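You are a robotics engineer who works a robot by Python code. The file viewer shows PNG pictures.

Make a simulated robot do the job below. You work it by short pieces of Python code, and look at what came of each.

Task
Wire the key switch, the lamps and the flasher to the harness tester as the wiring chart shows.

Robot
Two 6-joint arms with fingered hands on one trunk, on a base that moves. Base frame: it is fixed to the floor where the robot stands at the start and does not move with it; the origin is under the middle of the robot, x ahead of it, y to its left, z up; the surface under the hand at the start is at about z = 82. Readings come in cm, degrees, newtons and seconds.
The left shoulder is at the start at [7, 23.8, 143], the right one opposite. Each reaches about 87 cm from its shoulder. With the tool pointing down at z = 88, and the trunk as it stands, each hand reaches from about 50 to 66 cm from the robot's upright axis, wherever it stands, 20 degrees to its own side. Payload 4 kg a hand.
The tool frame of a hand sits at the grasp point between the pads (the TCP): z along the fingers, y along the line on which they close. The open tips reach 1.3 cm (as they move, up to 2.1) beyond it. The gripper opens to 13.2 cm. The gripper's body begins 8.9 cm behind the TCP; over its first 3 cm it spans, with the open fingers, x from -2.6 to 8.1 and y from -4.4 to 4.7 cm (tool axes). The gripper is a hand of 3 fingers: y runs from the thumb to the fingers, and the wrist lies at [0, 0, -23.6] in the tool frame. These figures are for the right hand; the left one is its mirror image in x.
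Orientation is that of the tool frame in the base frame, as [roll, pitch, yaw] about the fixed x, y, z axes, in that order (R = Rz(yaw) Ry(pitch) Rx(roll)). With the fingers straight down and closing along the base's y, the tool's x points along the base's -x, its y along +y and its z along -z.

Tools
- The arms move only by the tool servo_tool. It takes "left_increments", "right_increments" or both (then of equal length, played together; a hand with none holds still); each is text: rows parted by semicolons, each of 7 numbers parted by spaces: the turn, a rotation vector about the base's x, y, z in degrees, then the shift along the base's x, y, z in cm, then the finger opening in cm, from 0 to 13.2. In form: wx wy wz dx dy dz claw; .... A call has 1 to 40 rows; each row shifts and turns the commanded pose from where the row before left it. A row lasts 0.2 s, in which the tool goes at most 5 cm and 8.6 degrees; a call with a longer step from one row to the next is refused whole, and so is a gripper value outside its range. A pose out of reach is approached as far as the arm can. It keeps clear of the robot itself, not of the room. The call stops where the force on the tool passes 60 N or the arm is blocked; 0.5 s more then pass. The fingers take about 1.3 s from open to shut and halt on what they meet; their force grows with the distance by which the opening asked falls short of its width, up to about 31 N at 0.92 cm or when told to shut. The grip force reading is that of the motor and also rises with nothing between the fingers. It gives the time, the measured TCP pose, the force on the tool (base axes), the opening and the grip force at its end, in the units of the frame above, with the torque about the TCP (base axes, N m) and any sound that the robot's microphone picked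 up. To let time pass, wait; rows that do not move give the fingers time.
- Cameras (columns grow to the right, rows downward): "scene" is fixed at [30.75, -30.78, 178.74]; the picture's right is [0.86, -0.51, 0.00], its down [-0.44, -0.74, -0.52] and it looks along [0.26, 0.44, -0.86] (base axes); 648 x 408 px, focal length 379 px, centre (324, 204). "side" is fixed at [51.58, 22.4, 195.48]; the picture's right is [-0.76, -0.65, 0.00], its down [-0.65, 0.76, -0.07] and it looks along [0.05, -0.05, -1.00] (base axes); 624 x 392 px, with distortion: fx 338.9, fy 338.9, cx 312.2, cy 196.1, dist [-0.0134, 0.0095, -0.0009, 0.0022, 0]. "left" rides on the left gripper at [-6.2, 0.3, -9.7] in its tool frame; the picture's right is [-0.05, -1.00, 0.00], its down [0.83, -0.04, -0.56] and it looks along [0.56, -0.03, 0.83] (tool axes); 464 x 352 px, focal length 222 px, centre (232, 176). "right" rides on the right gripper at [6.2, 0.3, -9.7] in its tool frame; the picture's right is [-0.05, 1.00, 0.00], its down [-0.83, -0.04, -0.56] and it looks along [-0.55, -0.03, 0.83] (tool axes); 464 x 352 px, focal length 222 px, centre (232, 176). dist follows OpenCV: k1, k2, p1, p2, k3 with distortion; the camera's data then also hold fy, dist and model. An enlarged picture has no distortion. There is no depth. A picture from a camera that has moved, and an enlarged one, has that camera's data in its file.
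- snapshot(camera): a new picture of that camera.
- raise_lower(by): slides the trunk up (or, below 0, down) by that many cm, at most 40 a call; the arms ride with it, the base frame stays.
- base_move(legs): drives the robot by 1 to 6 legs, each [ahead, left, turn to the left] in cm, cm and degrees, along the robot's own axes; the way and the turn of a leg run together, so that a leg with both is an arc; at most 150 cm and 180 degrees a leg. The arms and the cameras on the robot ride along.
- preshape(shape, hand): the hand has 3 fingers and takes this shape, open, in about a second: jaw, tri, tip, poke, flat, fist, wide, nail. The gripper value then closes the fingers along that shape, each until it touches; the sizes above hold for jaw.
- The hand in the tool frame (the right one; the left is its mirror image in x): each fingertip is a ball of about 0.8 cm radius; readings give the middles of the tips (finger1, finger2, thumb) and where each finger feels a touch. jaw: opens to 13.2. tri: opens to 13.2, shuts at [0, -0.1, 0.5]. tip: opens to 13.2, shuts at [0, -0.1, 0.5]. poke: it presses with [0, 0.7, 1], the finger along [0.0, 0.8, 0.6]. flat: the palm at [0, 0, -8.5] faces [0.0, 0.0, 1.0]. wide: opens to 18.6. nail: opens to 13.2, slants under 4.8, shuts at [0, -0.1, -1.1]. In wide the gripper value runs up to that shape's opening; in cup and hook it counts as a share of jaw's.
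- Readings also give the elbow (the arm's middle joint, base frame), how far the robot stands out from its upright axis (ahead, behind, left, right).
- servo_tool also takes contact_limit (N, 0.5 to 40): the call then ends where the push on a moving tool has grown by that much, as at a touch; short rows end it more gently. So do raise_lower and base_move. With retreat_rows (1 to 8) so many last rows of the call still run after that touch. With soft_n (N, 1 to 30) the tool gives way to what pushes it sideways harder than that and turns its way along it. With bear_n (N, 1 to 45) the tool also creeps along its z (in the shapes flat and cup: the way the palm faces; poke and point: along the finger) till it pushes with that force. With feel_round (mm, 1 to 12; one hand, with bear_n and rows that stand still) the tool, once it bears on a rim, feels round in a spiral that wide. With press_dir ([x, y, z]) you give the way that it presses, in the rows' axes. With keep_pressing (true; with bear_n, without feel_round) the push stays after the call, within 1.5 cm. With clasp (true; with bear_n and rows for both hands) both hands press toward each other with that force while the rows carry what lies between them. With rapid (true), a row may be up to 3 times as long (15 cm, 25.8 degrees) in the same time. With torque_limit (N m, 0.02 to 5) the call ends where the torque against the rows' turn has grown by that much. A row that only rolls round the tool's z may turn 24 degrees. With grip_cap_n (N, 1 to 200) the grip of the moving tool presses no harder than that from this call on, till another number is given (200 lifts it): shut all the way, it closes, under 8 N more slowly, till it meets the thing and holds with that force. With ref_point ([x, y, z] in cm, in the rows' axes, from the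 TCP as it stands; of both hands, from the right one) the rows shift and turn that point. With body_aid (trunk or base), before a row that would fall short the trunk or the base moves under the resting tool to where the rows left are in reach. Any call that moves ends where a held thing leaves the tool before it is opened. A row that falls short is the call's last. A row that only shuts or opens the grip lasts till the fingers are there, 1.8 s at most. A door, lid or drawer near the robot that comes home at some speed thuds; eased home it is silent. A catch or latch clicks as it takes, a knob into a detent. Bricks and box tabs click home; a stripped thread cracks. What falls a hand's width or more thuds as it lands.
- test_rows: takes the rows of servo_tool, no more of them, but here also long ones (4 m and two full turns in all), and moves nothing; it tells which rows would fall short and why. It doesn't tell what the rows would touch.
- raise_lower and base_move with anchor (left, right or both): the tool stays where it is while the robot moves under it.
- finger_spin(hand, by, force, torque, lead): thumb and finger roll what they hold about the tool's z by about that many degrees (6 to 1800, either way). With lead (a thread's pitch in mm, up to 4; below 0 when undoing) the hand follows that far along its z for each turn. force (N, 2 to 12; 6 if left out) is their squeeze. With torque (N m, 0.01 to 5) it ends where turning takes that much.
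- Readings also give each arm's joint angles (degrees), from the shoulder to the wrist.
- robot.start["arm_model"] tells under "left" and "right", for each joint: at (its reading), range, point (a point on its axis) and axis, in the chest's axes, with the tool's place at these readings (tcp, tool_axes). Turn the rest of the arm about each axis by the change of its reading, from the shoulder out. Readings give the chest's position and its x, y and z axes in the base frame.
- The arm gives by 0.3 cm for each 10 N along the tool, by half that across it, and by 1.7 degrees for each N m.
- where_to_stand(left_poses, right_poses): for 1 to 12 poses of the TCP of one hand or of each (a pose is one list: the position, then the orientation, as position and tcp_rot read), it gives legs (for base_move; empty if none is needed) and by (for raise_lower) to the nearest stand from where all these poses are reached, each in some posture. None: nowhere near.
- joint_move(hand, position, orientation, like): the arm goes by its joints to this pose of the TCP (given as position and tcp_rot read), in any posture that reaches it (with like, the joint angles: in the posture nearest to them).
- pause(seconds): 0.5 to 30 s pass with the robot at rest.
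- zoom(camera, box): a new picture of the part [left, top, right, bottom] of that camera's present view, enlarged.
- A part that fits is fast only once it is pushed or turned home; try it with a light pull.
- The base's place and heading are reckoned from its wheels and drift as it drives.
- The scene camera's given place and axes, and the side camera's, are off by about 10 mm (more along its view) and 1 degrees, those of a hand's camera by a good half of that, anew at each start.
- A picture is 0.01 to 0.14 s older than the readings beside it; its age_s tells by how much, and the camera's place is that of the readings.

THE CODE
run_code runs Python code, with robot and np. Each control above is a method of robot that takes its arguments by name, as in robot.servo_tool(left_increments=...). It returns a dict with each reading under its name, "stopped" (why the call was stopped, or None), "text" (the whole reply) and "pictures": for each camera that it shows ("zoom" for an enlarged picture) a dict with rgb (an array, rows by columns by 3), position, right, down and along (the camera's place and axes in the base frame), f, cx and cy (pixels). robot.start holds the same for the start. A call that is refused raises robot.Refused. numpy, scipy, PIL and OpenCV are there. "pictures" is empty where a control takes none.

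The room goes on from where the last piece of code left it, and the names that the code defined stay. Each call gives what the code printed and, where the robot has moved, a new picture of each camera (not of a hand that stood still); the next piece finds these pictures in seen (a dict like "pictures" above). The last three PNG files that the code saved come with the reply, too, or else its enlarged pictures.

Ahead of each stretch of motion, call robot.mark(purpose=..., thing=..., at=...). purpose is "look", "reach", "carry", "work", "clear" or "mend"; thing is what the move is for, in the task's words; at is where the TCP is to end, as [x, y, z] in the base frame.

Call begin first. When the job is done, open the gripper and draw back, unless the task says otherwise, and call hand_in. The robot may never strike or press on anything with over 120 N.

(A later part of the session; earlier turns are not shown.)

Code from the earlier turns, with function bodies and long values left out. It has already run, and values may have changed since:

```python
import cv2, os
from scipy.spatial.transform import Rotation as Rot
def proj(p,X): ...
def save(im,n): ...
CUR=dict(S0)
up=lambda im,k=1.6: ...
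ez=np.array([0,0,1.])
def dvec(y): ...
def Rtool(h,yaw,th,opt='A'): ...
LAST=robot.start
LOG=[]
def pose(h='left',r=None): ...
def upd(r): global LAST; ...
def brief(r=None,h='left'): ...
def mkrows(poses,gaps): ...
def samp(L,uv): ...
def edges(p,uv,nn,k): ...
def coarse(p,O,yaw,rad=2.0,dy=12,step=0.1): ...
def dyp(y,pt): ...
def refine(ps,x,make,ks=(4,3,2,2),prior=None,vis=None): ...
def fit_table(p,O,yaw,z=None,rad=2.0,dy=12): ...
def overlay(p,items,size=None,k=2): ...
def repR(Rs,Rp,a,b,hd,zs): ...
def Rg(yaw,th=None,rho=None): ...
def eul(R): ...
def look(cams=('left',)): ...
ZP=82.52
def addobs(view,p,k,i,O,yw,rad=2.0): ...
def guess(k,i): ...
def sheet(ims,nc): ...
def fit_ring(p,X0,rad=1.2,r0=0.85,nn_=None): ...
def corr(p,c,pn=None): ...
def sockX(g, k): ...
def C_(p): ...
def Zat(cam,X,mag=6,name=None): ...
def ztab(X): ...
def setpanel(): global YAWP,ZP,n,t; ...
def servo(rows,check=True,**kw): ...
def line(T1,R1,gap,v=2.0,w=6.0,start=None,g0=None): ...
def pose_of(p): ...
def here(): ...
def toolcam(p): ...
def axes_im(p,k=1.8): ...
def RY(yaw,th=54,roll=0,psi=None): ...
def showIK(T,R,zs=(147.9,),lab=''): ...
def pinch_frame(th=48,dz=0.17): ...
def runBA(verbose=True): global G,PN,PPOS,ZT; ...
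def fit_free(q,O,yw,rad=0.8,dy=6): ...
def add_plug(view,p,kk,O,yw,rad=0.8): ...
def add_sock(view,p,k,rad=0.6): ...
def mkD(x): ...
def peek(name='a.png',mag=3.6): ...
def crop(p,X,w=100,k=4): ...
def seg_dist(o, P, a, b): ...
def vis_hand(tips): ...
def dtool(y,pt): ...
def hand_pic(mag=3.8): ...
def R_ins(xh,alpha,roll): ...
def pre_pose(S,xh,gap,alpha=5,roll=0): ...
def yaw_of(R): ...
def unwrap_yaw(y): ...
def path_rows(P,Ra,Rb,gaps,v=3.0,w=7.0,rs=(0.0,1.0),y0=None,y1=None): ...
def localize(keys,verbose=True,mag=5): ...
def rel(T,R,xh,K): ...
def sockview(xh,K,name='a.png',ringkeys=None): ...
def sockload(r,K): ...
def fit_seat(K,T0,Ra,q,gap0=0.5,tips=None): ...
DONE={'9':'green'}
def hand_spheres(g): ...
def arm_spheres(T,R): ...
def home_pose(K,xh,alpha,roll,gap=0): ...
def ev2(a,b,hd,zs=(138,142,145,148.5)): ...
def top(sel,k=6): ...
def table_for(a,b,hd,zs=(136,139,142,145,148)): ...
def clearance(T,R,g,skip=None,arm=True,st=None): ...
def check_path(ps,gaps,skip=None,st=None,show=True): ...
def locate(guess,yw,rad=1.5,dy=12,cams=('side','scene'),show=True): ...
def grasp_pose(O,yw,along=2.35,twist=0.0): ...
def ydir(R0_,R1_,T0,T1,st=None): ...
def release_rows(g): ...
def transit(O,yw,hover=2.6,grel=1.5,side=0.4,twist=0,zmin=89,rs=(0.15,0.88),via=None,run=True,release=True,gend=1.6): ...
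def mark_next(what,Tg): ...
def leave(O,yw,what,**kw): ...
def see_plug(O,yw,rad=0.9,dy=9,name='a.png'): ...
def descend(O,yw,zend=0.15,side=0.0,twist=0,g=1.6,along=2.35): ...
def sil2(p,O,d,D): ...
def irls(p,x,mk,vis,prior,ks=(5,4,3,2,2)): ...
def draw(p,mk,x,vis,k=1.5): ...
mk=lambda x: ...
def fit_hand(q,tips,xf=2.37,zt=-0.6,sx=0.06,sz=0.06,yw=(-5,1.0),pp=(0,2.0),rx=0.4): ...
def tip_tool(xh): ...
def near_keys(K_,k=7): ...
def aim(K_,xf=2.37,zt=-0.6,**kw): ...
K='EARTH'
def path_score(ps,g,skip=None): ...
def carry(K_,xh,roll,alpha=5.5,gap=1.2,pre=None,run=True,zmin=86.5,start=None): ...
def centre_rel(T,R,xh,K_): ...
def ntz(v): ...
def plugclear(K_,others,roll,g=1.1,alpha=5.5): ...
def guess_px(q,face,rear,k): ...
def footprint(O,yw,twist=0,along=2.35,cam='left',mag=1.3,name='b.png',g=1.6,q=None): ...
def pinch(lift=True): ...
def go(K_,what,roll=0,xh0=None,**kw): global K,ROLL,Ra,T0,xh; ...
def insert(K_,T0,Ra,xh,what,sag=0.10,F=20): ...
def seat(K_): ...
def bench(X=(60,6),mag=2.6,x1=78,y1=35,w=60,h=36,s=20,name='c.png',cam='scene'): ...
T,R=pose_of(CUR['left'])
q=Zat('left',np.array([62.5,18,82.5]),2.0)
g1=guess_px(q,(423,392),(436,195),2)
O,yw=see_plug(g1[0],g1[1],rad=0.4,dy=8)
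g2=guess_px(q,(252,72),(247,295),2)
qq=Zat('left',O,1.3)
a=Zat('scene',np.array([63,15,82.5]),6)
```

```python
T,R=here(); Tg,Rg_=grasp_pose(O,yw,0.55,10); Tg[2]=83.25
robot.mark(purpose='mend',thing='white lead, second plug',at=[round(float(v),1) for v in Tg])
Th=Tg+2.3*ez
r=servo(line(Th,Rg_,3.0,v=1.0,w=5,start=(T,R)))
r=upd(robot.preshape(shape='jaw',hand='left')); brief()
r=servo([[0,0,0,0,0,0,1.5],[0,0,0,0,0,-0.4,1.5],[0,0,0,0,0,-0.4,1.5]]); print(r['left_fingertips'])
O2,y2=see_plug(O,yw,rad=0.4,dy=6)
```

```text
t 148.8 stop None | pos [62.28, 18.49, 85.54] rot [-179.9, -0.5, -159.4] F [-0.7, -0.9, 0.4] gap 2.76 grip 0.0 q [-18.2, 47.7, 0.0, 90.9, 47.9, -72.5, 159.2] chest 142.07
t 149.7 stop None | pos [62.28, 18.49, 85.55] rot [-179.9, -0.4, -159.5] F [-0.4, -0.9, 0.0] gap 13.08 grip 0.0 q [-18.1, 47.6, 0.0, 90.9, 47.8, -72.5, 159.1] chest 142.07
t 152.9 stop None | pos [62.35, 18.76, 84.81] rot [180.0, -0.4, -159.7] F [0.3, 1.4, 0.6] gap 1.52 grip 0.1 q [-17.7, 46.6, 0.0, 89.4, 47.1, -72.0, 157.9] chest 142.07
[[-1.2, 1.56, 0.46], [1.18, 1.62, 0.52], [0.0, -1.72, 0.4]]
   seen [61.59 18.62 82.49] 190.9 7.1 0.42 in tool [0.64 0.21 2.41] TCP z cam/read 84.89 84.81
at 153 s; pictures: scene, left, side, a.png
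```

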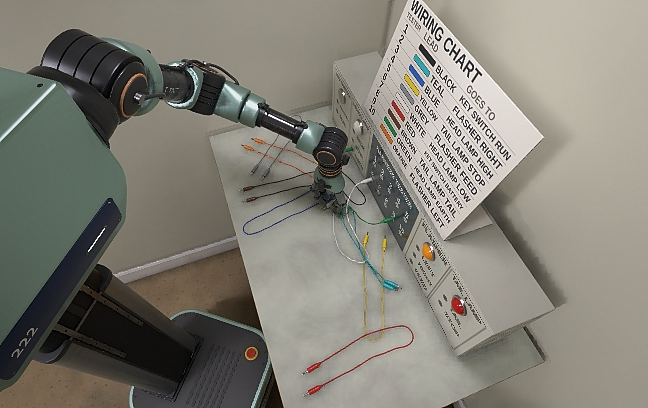

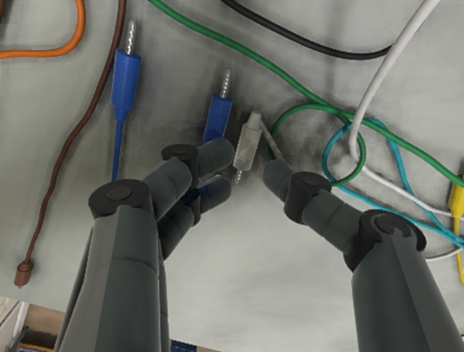

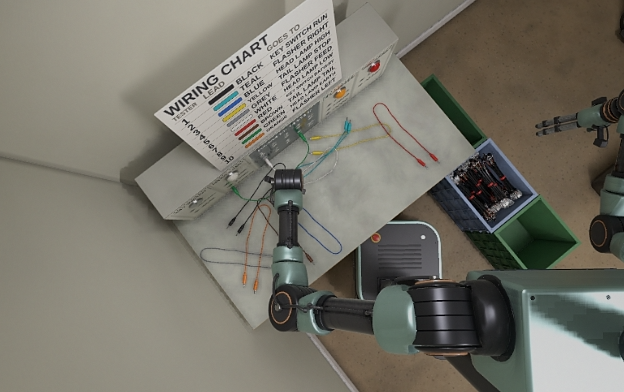

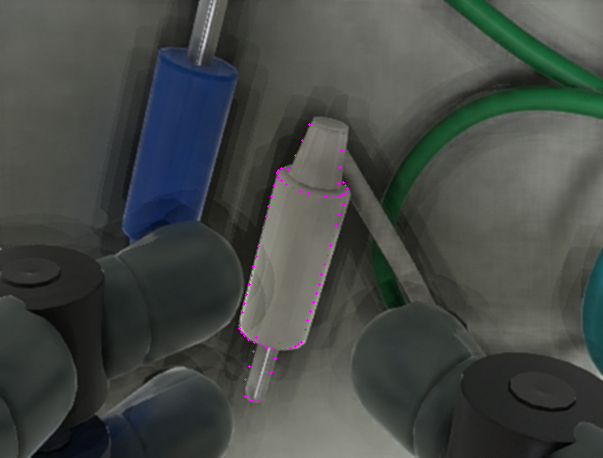

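```python
O,yw=O2,y2; T,R=here(); T[2]=0.5*(T[2]+LAST['left_position'][2])
def jp(al,z,tw=3,sd=0):
    P,Rr=grasp_pose(O,yw,al,tw); P[2]=z; return P+sd*dvec(yw+90),Rr
ps=[(T,R),jp(-0.2,84.45,7,0.1),jp(-0.8,83.9,4,0.1),jp(-0.9,83.45,3,0.05),jp(-0.6,83.33),jp(-0.1,83.32),jp(0.3,83.32),jp(0.5,83.32)]
r=servo(mkrows(ps,[1.2]*7)); print(r['left_fingertips'],r.get('left_touch'))
O2,y2=see_plug(O,yw,rad=0.8,dy=14)
```

```text
t 154.7 stop None | pos [61.91, 18.77, 83.44] rot [-179.9, 0.2, -165.7] F [-2.5, -0.2, 6.0] gap 1.35 grip 0.2 q [-17.1, 44.1, 0.0, 87.6, 44.6, -71.0, 150.5] chest 142.2
    ['left_touch: [[-1.12, 1.17, 1.4], [1.22, 1.28, 1.42], [0.05, -1.76, 1.39]]']
[[-1.24, 1.36, 0.54], [1.25, 1.4, 0.52], [-0.02, -1.46, 0.31]] [[-1.12, 1.17, 1.4], [1.22, 1.28, 1.42], [0.05, -1.76, 1.39]]
   seen [61.86 18.7  82.49] 192.2 7.0 0.5 in tool [0.03 0.06 0.87] TCP z cam/read 83.36 83.44
at 155 s; pictures: scene, left, side, a.png
```

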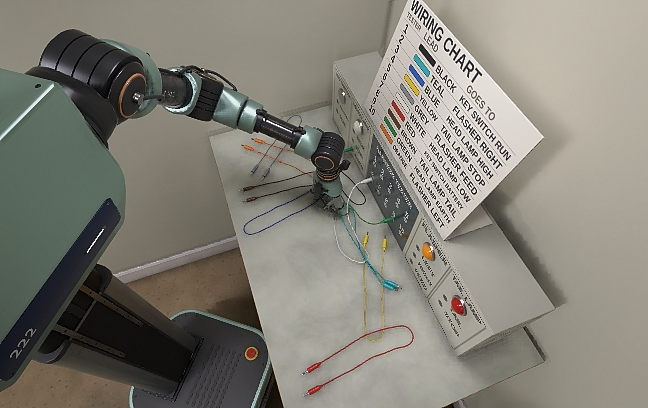

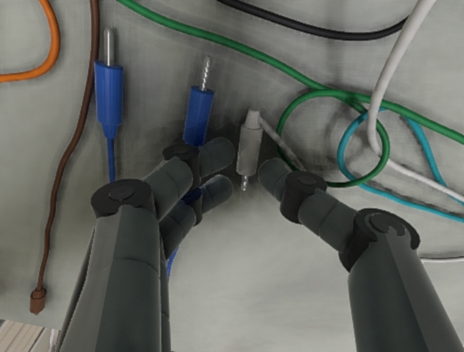

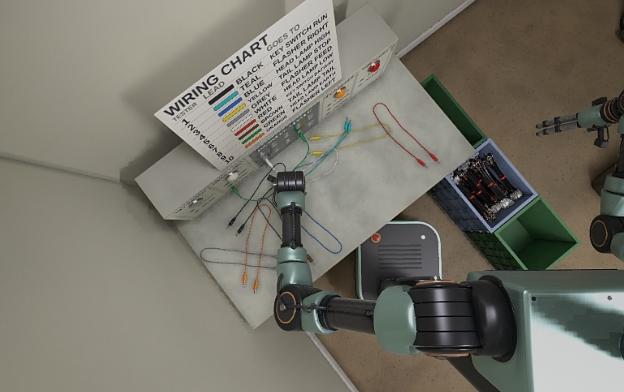

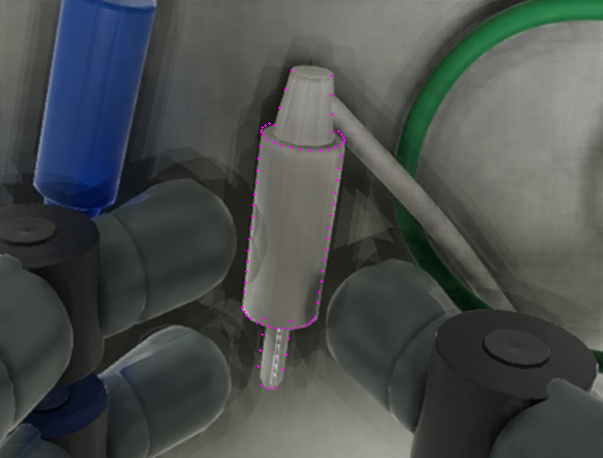

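```python
d=dvec(y2)
r=servo([[0,0,0,*(-0.15*d+0.2*ez),1.2],[0,0,0,*(-0.25*d+0.03*ez),1.2],[0,0,0,0,0,0,1.2],[0,0,0,0,0,0,0]],grip_cap_n=6); print(r['left_fingertips'],r.get('left_touch'))
O3,y3=see_plug(O2,y2,rad=0.8,dy=14)
```

```text
t 156.8 stop None | pos [62.51, 18.81, 83.46] rot [179.9, 0.2, -165.7] F [0.3, 0.2, 0.7] gap 0.37 grip 5.9 q [-16.4, 44.3, 0.0, 86.8, 44.8, -71.2, 150.0] chest 142.15
    ['left_touch: [[-1.1, 0.38, 0.67], [1.23, 0.25, 0.79], [-0.12, -0.57, 0.72]]']
[[-1.21, 1.02, 0.49], [1.2, 0.82, 0.44], [0.01, -1.07, 0.41]] [[-1.1, 0.38, 0.67], [1.23, 0.25, 0.79], [-0.12, -0.57, 0.72]]
   seen [62.14 18.57 82.49] 194.0 5.2 0.41 in tool [ 0.51 -0.11  0.98] TCP z cam/read 83.47 83.46
at 157 s; pictures: scene, left, side, a.png
```

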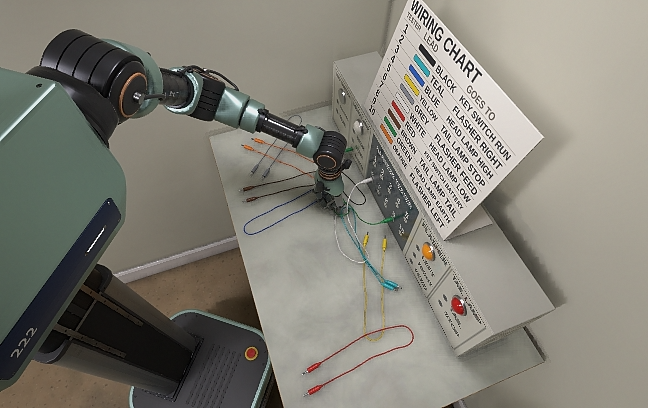

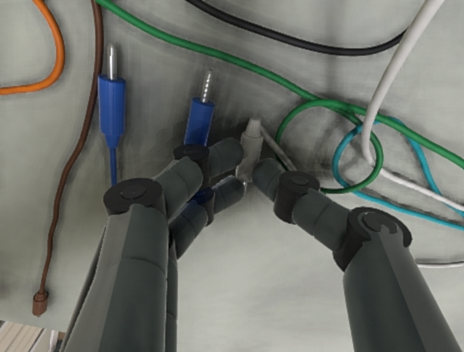

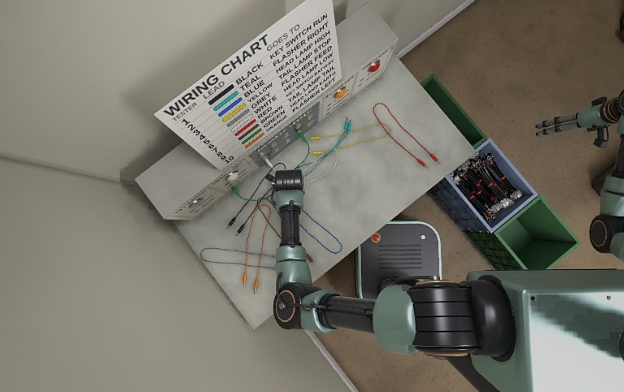

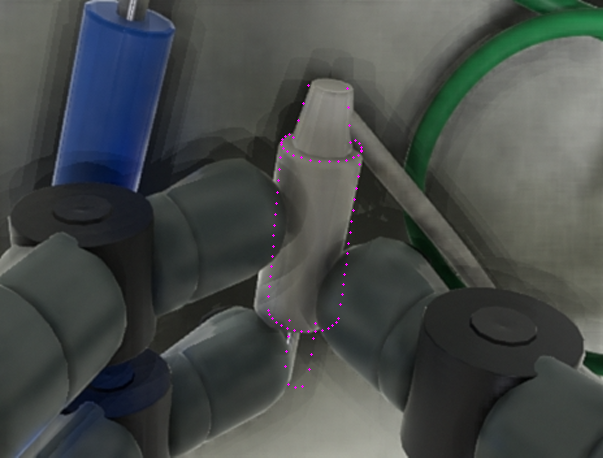

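```python
T,R=here(); T[2]=83.46
P=[T,T+[-3,-1.0,0.2],T+[-9,-3.6,0.25],np.array([48.6,13.6,83.6]),np.array([49.6,14.3,83.5])]
robot.mark(purpose='mend',thing='white lead, draw the second plug out of the green loop',at=[49.6,14.3,83.5])
rows,ps=path_rows(P,R,Rtool('left',180,0),0,v=1.6,w=5,rs=(0.3,0.9),y0=194.3,y1=180)
r=servo(rows); print(r['left_fingertips'],r.get('left_touch'))
bench(X=(58,8))
```

```text
t 159.8 stop None | pos [49.33, 14.21, 83.76] rot [-179.9, 0.2, 179.6] F [-1.4, -1.0, 6.7] gap 0.04 grip 5.9 q [-27.5, 31.1, 0.0, 108.2, 27.7, -78.1, 147.1] chest 142.17
    ['left_touch: [[-1.09, 0.2, 0.91], [1.18, 0.14, 1.05], [-0.06, -0.44, 1.0]]']
[[-1.21, 0.82, 0.48], [1.24, 0.59, 0.49], [-0.05, -0.89, 0.38]] [[-1.09, 0.2, 0.91], [1.18, 0.14, 1.05], [-0.06, -0.44, 1.0]]
at 160 s; pictures: scene, left, side, c.png
```

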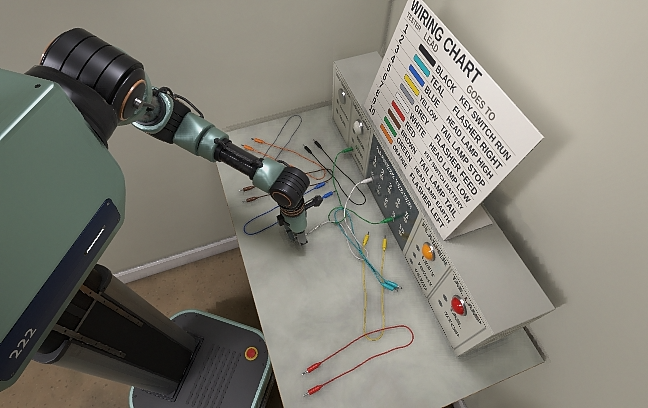

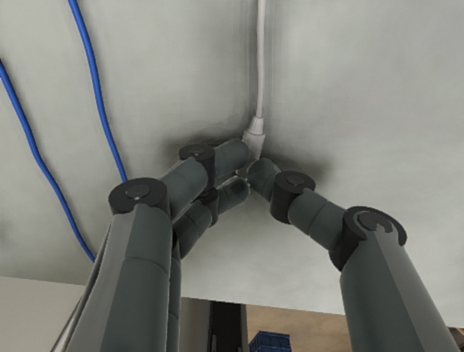

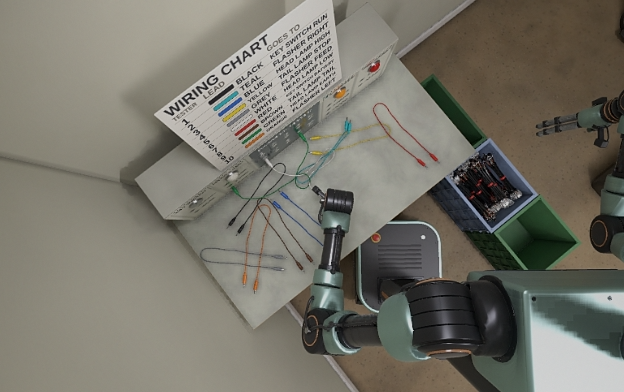

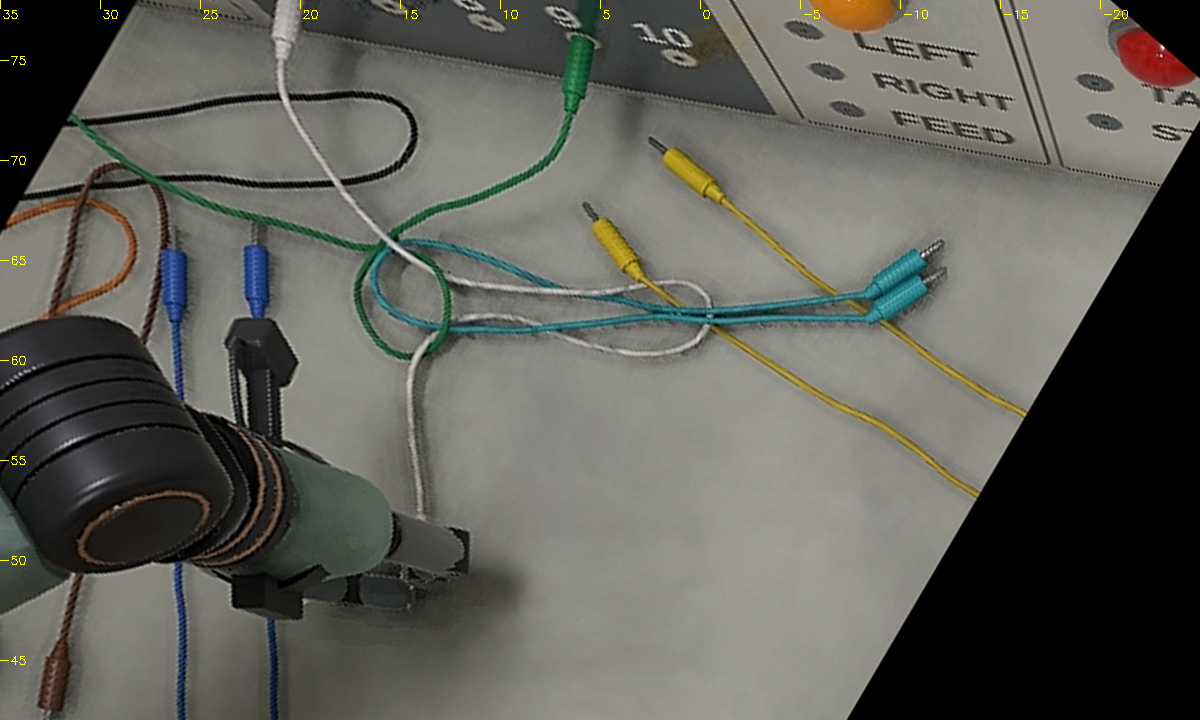

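```python
T,R=here()
robot.mark(purpose='reach',thing='white lead, second plug',at=[round(float(v),1) for v in (T[0]+2.1,T[1],81.7)])
r=servo([[0,0,0,0,0,0.15,2.0],[0,0,0,0,0,0.7,2.0],[0,0,0,0.5,0,0.8,3.0],[0,0,0,0.9,0,0.3,4.0],[0,0,0,0.6,0,0,5.0]])
r=upd(robot.preshape(shape='nail',hand='left')); brief()
r=servo([[0,0,0,0,0,0,1.6],[0,0,0,0,0,-0.8,1.6],[0,0,0,0,0,-0.7,1.6]]); print(r['left_fingertips'])
O,yw=see_plug(np.array([T[0]-0.1,T[1]+0.1,ZP]),178,rad=1.6,dy=20)
```

```text
t 161.3 stop None | pos [51.44, 14.45, 85.52] rot [179.9, 0.2, 179.7] F [-0.7, -0.4, 0.3] gap 4.89 grip 0.0 q [-26.4, 35.9, 0.0, 109.0, 32.1, -79.4, 148.9] chest 142.11
t 162.2 stop None | pos [51.43, 14.45, 85.54] rot [179.9, 0.2, 179.7] F [0.1, 0.1, -0.1] gap 13.21 grip 0.0 q [-26.4, 36.0, 0.0, 109.1, 32.1, -79.4, 149.0] chest 142.11
t 165.5 stop None | pos [51.44, 14.23, 84.07] rot [179.9, 0.2, 179.7] F [-0.9, 0.5, 0.6] gap 1.55 grip 0.0 q [-25.4, 33.5, 0.0, 106.2, 30.4, -78.2, 146.8] chest 142.11
[[-1.3, 1.65, -1.11], [1.21, 1.63, -1.1], [0.02, -1.68, -1.21]]
   seen [49.53 14.3  82.49] 190.6 5.9 0.23 in tool [2.   0.19 1.62] TCP z cam/read 84.11 84.07
at 165 s; pictures: scene, left, side, a.png
```

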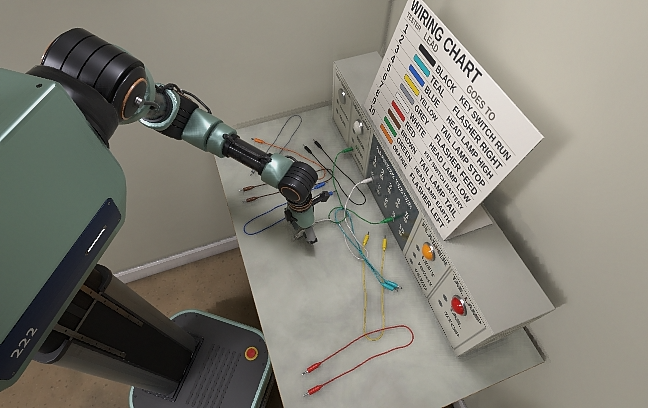

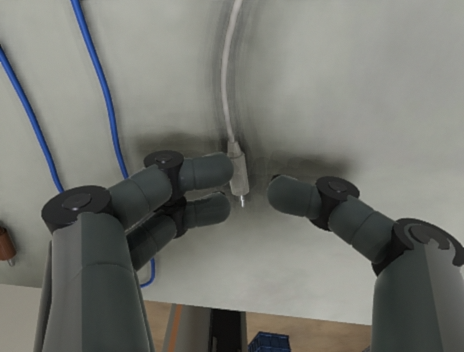

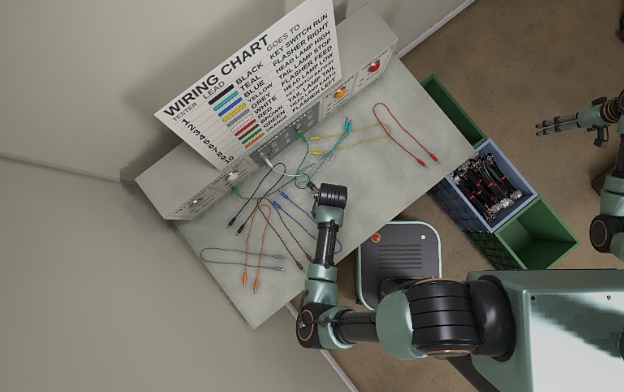

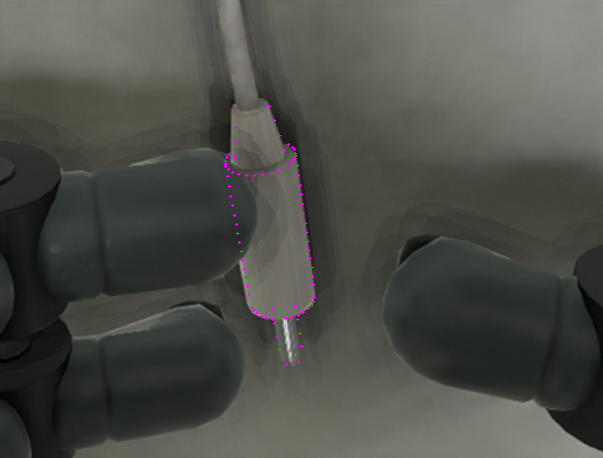

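```python
def descend(O,yw,zend=0.15,side=0.0,twist=0,g=1.6,along=2.35):
    Tg,Rg_=grasp_pose(O,yw,along,twist); l=dvec(yw+90); T0,Ra=here()
    T0[2]=0.5*(T0[2]+LAST['left_position'][2]); h0=T0[2]-Tg[2]
    rv=Rot.from_matrix(Rg_@Ra.T).as_rotvec(); Rs=lambda s:Rot.from_rotvec(rv*s).as_matrix()@Ra
    big=np.degrees(np.linalg.norm(rv))>7 or np.linalg.norm((T0-Tg-side*l)[:2])>0.8
    ps=[(T0,Ra)]
    if big: ps+=[(Tg+(T0-Tg)*[.6,.6,0]+[0,0,max(0.88*h0,1.6)]+0.4*side*l,Rs(0.4)),(Tg+(T0-Tg)*[.15,.15,0]+[0,0,max(0.65*h0,1.45)]+0.85*side*l,Rs(0.8))]
    else: ps+=[(Tg+(T0-Tg)*[.3,.3,0]+[0,0,0.7*h0]+0.7*side*l,Rs(0.7))]
    ps+=[(Tg+[0,0,1.1]+side*l,Rg_),(Tg+[0,0,.62]+0.85*side*l,Rg_),(Tg+[0,0,zend+.12]+0.25*side*l,Rg_),(Tg+[0,0,zend],Rg_)]
    return mkrows(ps,[g]*(len(ps)-1)),Tg
def grab(O,yw,side=0,twist=0,tol=0.3):
    rows,Tg=descend(O,yw,side=side,twist=twist); r=servo(rows)
    O2,y2=see_plug(O,yw,rad=0.8,dy=12); T,R=pose_of(CUR['left']); c=R.T@(O2-2.35*dvec(y2)-T)
    if abs(c[0])>tol or abs(c[1])>0.45 or r['left_force'][2]>2.5: print('   OFF',c); return False
    if abs(c[0])>0.08: dx=R[:,0]*c[0]
    else: dx=np.zeros(3)
    r=servo([[0,0,0,dx[0],dx[1],0,1.6]]+[[0,0,0,0,0,0,1.6]]*2,bear_n=3)
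    r=servo([[0,0,0,0,0,0.28,1.6],[0,0,0,0,0,0,0],[0,0,0,0,0,0,0],[0,0,0,0,0,0.5,0],[0,0,0,0,0,0.8,0],[0,0,0,0,0,0.8,0]],grip_cap_n=28); print('   tips',r['left_fingertips'])
    q=hand_pic(); save(up(q['rgb'],1.3),'a.png')
    tc=r.get('left_touch'); return bool(tc) and sum(x is not None for x in tc)==3 and r['left_gripper_force']>3
print(grab(O,yw))
```

```text
t 167.2 stop None | pos [51.79, 15.07, 81.77] rot [-179.9, -0.1, -169.5] F [-0.1, -0.3, 0.3] gap 1.55 grip 0.0 q [-24.6, 32.0, 0.0, 101.0, 30.1, -74.8, 154.5] chest 142.11
   seen [49.43 14.4  82.49] 190.7 6.2 0.55 in tool [ 2.4  -0.11 -0.75] TCP z cam/read 81.73 81.77
t 167.9 stop None | pos [51.77, 15.09, 81.72] rot [-180.0, 0.0, -169.6] F [0.5, 0.3, 2.2] gap 1.59 grip 0.0 q [-24.5, 31.8, 0.0, 100.9, 30.0, -74.8, 154.4] chest 142.12
    ['left_touch: [[-1.19, 1.55, -0.24], [1.09, 1.61, -0.28], -]']
t 170.2 stop None | pos [51.79, 15.11, 83.84] rot [-179.9, 0.0, -169.5] F [-0.2, 0.5, -0.4] gap 0.25 grip 28.4 q [-26.0, 35.1, 0.0, 105.2, 32.2, -76.6, 157.4] chest 142.11
    ['left_touch: [[-0.99, 0.3, -0.81], [1.13, 0.34, -1.06], [0.12, -0.49, -0.82]]']
   tips [[-1.2, 0.78, -1.21], [1.24, 0.92, -1.07], [0.05, -1.11, -1.17]]
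True
at 171 s; pictures: scene, left, side, a.png
```

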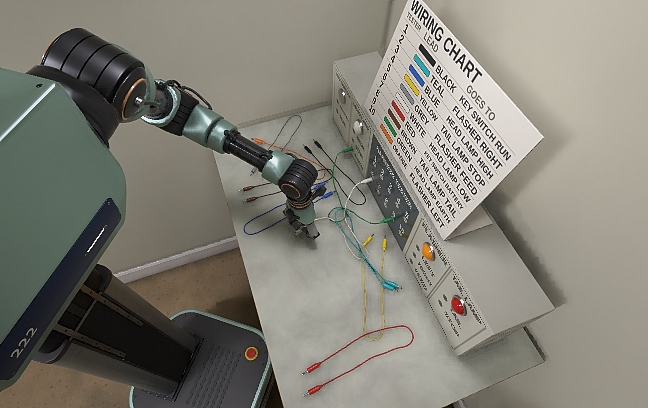

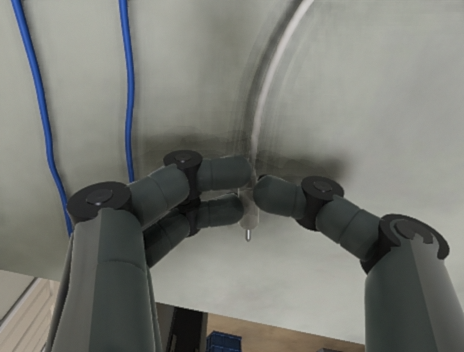

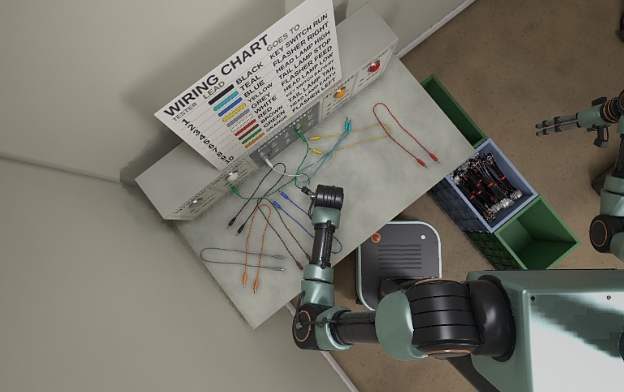

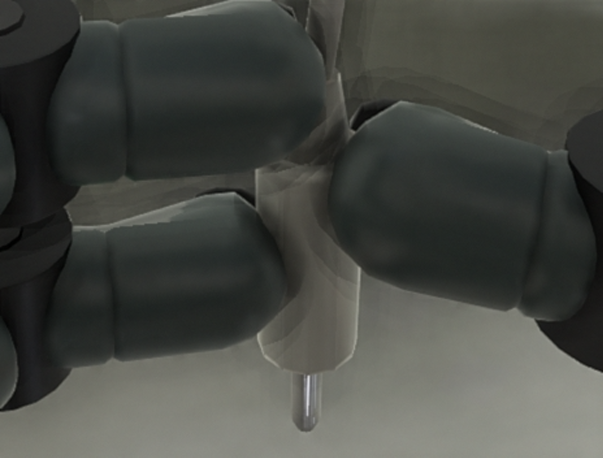

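```python
XH0=np.array([2.38,-0.15,-0.72,-4.5,-1.5])
go('LOW','white lead, plug to HEAD LAMP LOW',-22)
```

```text
plan (5, 9, 89.0, (0.03, 0.6))
   path 35 rows {'panel': 3.1, 'chart': 3.7, 'wall': 8.6, 'table': 2.8, 'lamp': 2.5, 'plugs': 2.7, 'ik': 11.4, 'jump': 16}
t 181.6 stop None | pos [73.63, 32.08, 88.49] rot [158.5, -6.5, -12.6] F [-0.1, 0.2, 0.0] gap 0.21 grip 28.2 q [-19.0, 62.9, 0.0, 50.9, 108.0, -57.0, -111.5] chest 142.19
    ['left_touch: [[-0.93, 0.14, -0.68], [1.15, 0.36, -0.98], [0.13, -0.43, -0.82]]']
   [[-1.27, 0.78, -1.09], [1.24, 0.92, -1.07], [-0.07, -0.97, -1.18]] [[-0.93, 0.14, -0.68], [1.15, 0.36, -0.98], [0.13, -0.43, -0.82]]
rings ['LOW', 'HIGH', '7'] corr [-0.06  0.03  0.04 -0.04  0.11 -0.11] res 1.4
   in hand [ 2.45 -0.2  -0.8  -4.8  -2.65] (27, {0: -0.0, 1: -0.3, 2: 0.0, 3: -0.6, 4: -0.1, 6: -0.1, 7: -0.9}) tip rel [-1.03  0.28  0.01]
at 182 s; pictures: scene, left, side, a.png
```

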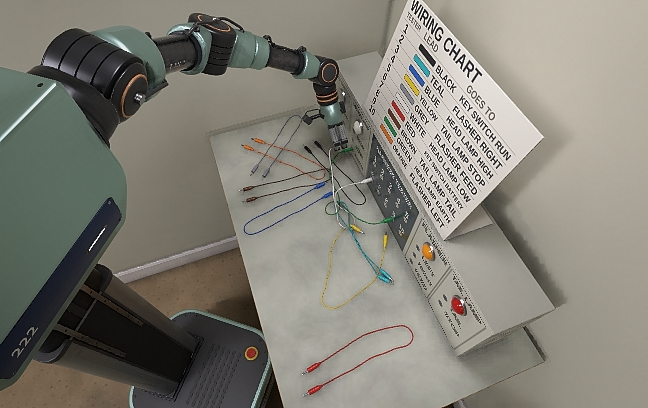

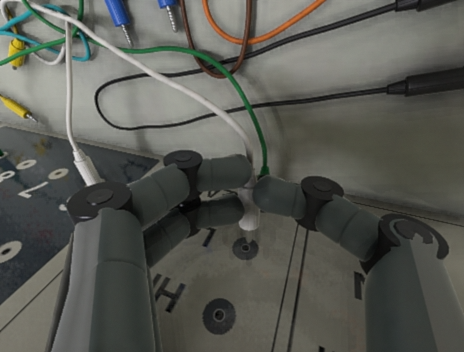

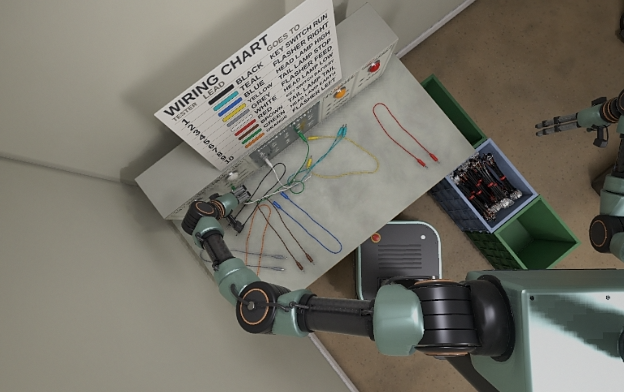

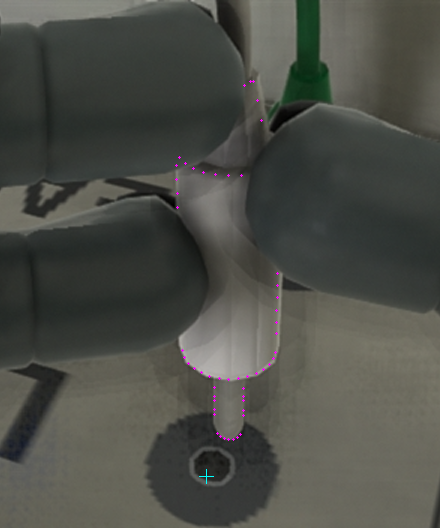

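```python
T0,Ra,xh=aim(K); print(T0)
T1,R1,cr,nr=localize(near_keys(K)); print(T1)
save(np.hstack([cv2.resize(c,(200,200)) for c in cr]),'b.png')
```

```text
rings ['LOW', 'HIGH', '7'] corr [-0.06  0.03  0.01 -0.02  0.11 -0.11] res 0.4
   in hand [ 2.45 -0.19 -0.8  -4.81 -2.66] (26, {0: -0.0, 1: -0.3, 2: 0.1, 3: -0.6, 4: -0.1, 6: -0.1, 7: -0.8}) tip rel [-0.98  0.25  0.13]
[73.65 31.96 88.44]
rings ['LOW', 'HIGH', '7'] corr [-0.06  0.03  0.01 -0.02  0.11 -0.11] res 0.4
[73.65 31.96 88.44]
at 182 s; pictures: a.png, b.png
```

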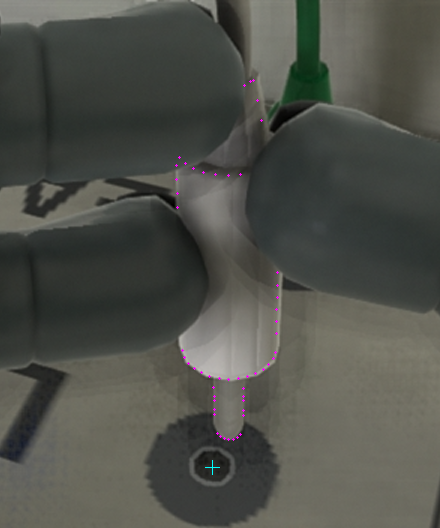

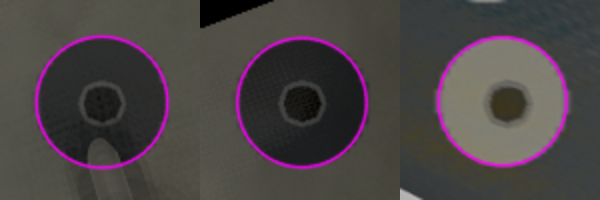

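```python
ok=insert(K,T0,Ra,xh,'white lead, plug into HEAD LAMP LOW',sag=0.2,F=22); print(ok)
if ok: DONE[K]='white'
bench(X=(60,6))
a=Zat('scene',np.array([63,6,82.5]),5); save(up(a['rgb'],1.8),'a.png'); b=Zat('side',np.array([63,6,82.5]),6); save(up(b['rgb'],1.8),'b.png')
```

```text
tip [-0.98  0.25  0.13] centre [-4.81  0.03 -0.35] lateral after entry [0.   0.22 0.68]
t 183.6 stop None | pos [74.74, 31.38, 88.43] rot [158.5, -6.5, -12.6] F [-1.3, 0.4, -0.7] gap 0.18 grip 27.6 q [-12.2, 60.8, 0.0, 46.2, 102.7, -60.4, -112.2] chest 142.19
    ['left_touch: [[-0.86, 0.23, -0.75], [1.14, 0.47, -0.85], [0.25, -0.45, -0.86]]']
   load n,t,z [-1.4  0.2 -0.7]  moment at socket n,t,z [ 0.    0.01 -0.03]
   depth 0.24 moved t,z -0.49 -0.06
t 185.7 stop None | pos [76.07, 31.34, 88.78] rot [158.3, -5.9, -12.5] F [-15.8, 2.0, -2.0] gap 0.0 grip 27.8 q [-2.6, 58.5, 0.0, 37.9, 96.1, -65.5, -114.8] chest 142.2
    ['left_touch: [[-0.92, 0.2, -0.6], [1.08, 0.36, -0.74], [0.16, -0.58, -0.7]]', 'heard: snap']
   load n,t,z [-15.9  -0.9  -2. ]  moment at socket n,t,z [-0.03  0.04  0.02]
   depth 1.55 moved t,z -0.29 0.29
True
at 186 s; pictures: scene, left, side, c.png, a.png, b.png
```

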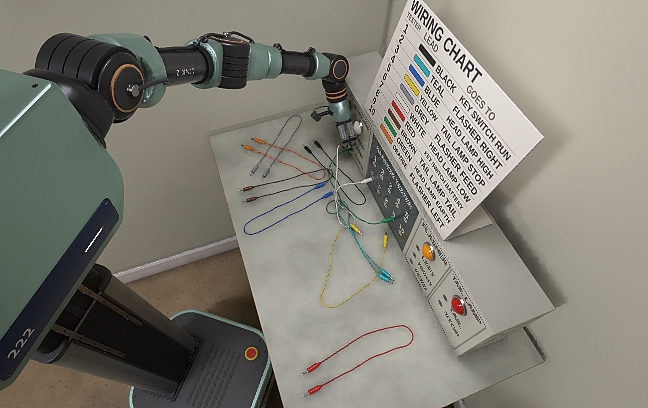

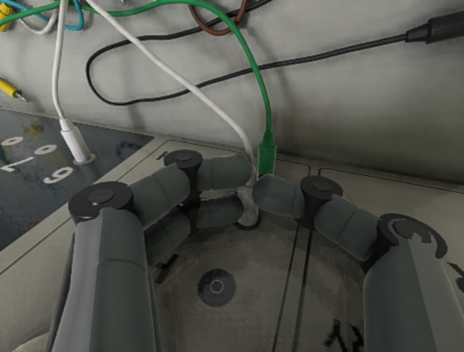

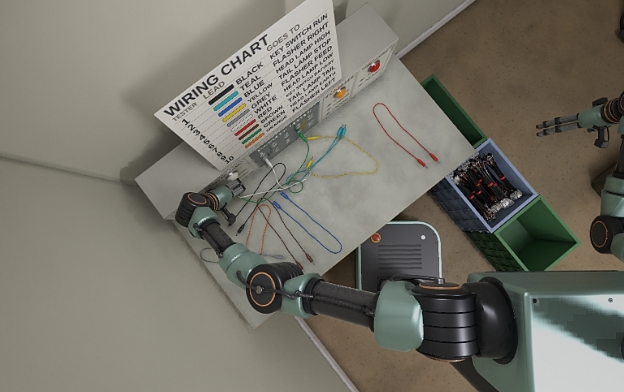

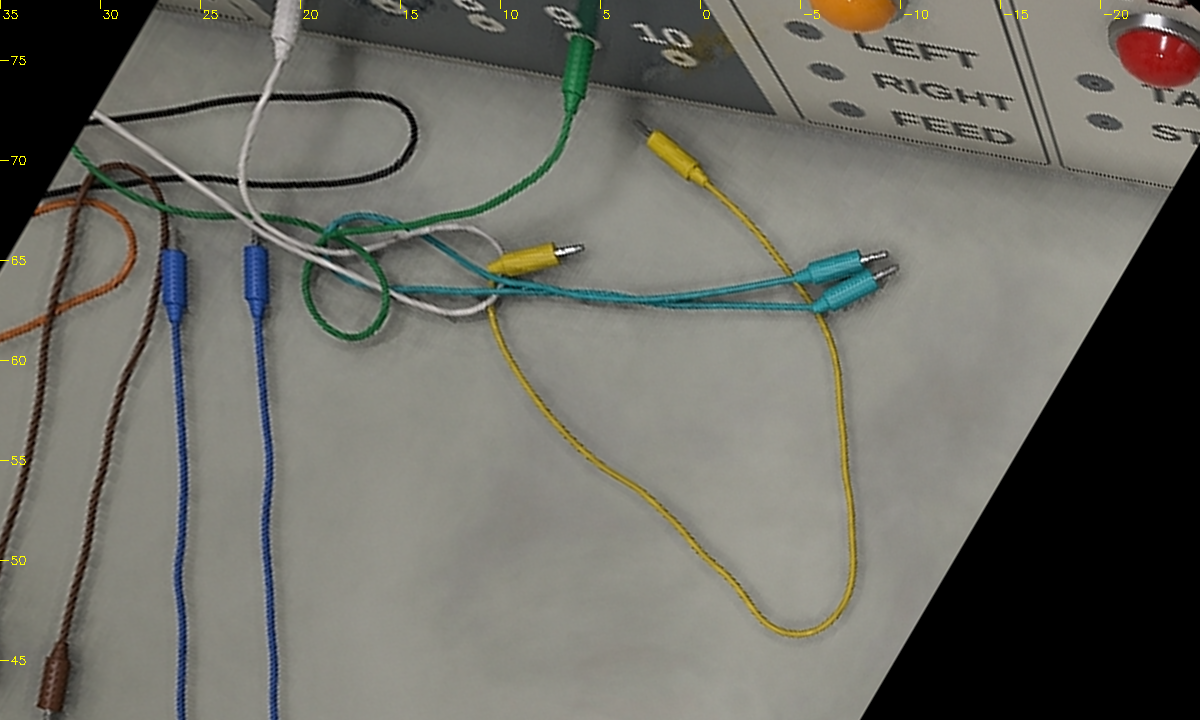

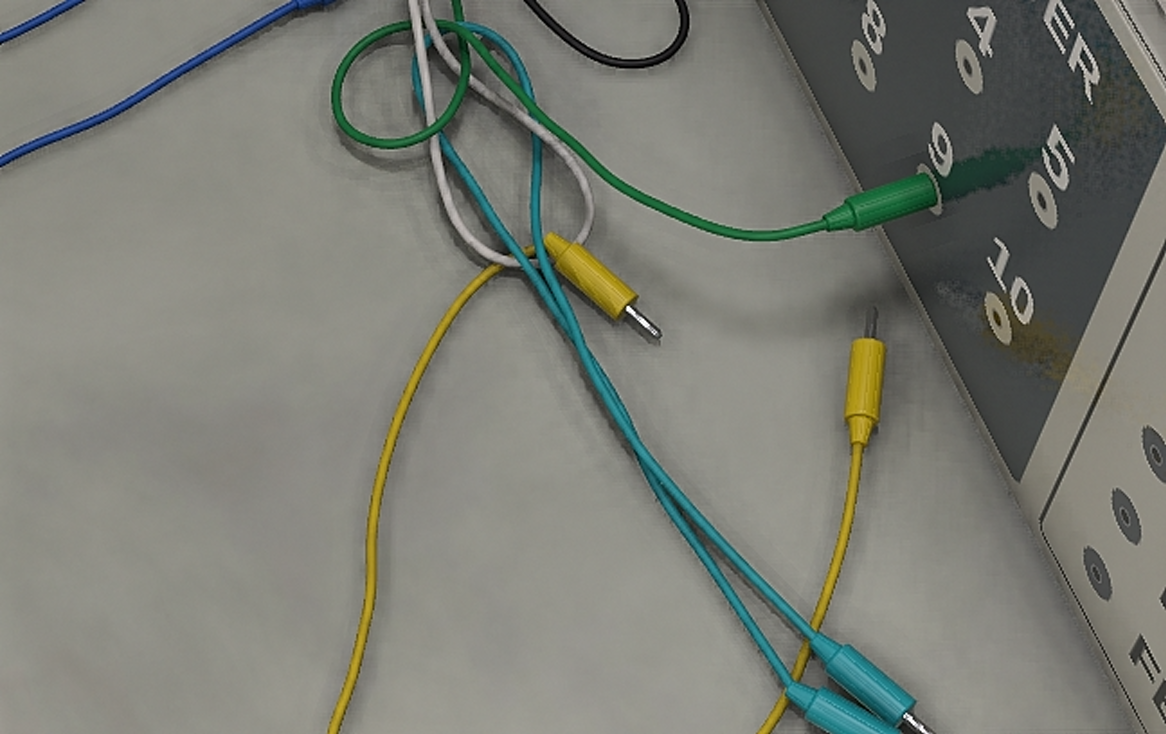

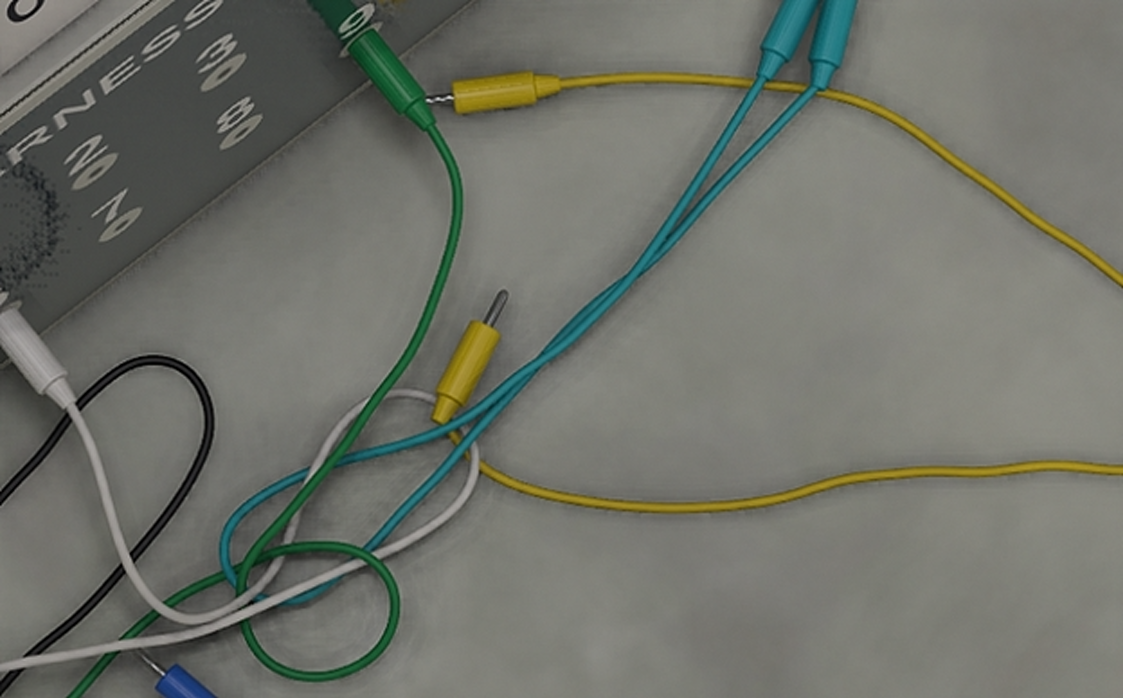

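```python
look(('scene','side')); a=Zat('scene',np.array([66,8,83]),6); b=Zat('side',np.array([66,8,83]),6)
def cmask(q,col):
    h=cv2.cvtColor(q['rgb'],cv2.COLOR_RGB2HSV).astype(int); H,S,V=h[...,0],h[...,1],h[...,2]
    lo,hi={'green':(58,82),'teal':(86,98),'yellow':(20,32),'blue':(104,118),'orange':(8,16)}[col]
    return (H>=lo)&(H<=hi)&(S>110)&(V>35)
def carve(qs,col,lo,hi,st=0.12):
    g=np.stack(np.meshgrid(*[np.arange(l,h,st) for l,h in zip(lo,hi)],indexing='ij'),-1).reshape(-1,3); ok=np.ones(len(g),bool)
    for q in qs:
        m=cv2.dilate(cmask(q,col).astype(np.uint8),np.ones((2,2),np.uint8)); uv=np.round(proj(C_(q),g)).astype(int)
        ins=(uv[:,0]>=0)&(uv[:,0]<m.shape[1])&(uv[:,1]>=0)&(uv[:,1]<m.shape[0]); ok&=ins; ok[ins]&=m[uv[ins,1],uv[ins,0]]>0
    return g[ok]
Pg=carve([a,b],'green',(64,3,82),(72,16,89))
for y in np.arange(4,16,1.0):
    s=Pg[abs(Pg[:,1]-y)<0.15]
    if len(s): print('green',np.median(s,0),len(s))
Pt=carve([a,b],'teal',(61,-3,82),(66,14,85))
for y in np.arange(-2,14,1.5):
    s=Pt[abs(Pt[:,1]-y)<0.15]
    if len(s): print('teal',s.min(0),s.max(0))
save(up(a['rgb'],1.8),'a.png'); save(up(b['rgb'],1.8),'b.png')
Y1=locate(np.array([65.3,7.3,ZP]),-77,rad=0.8,dy=10)
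```

```text
green [71.2   4.08 88.  ] 528
green [68.32  4.98 87.58] 52
green [67.48  6.   87.16] 68
green [67.    7.02 86.8 ] 44
green [66.52  7.92 86.56] 44
green [66.16  9.   86.14] 70
green [66.04 10.08 85.84] 57
green [66.04 10.92 85.6 ] 61
green [65.92 12.   85.24] 85
green [65.8  13.08 85.  ] 62
green [65.8  13.92 84.76] 77
green [65.8  15.   84.52] 101
teal [62.32 -2.04 82.  ] [63.76 -1.92 84.88]
teal [62.32 -0.6  82.  ] [63.52 -0.36 84.88]
teal [62.32  0.96 82.  ] [63.28  1.08 84.88]
teal [62.44  2.4  82.  ] [63.16  2.64 84.88]
teal [62.56  3.96 82.  ] [63.4   4.08 84.88]
teal [62.56  5.4  82.  ] [63.52  5.64 84.88]
teal [62.8   6.96 82.  ] [63.52  7.08 84.88]
teal [62.92  8.4  82.  ] [63.88  8.64 84.88]
teal [62.92  9.96 82.  ] [64.24 10.08 84.88]
teal [62.8 11.4 82. ] [65.08 11.64 84.88]
teal [62.92 12.96 82.  ] [65.92 13.08 84.76]
   locate side [65.3   7.04 82.49] -75.4 6.7 0.3
   locate scene [65.29  7.05 82.49] -76.5 7.0 0.19
at 186 s; pictures: a.png, b.png, l.png
```

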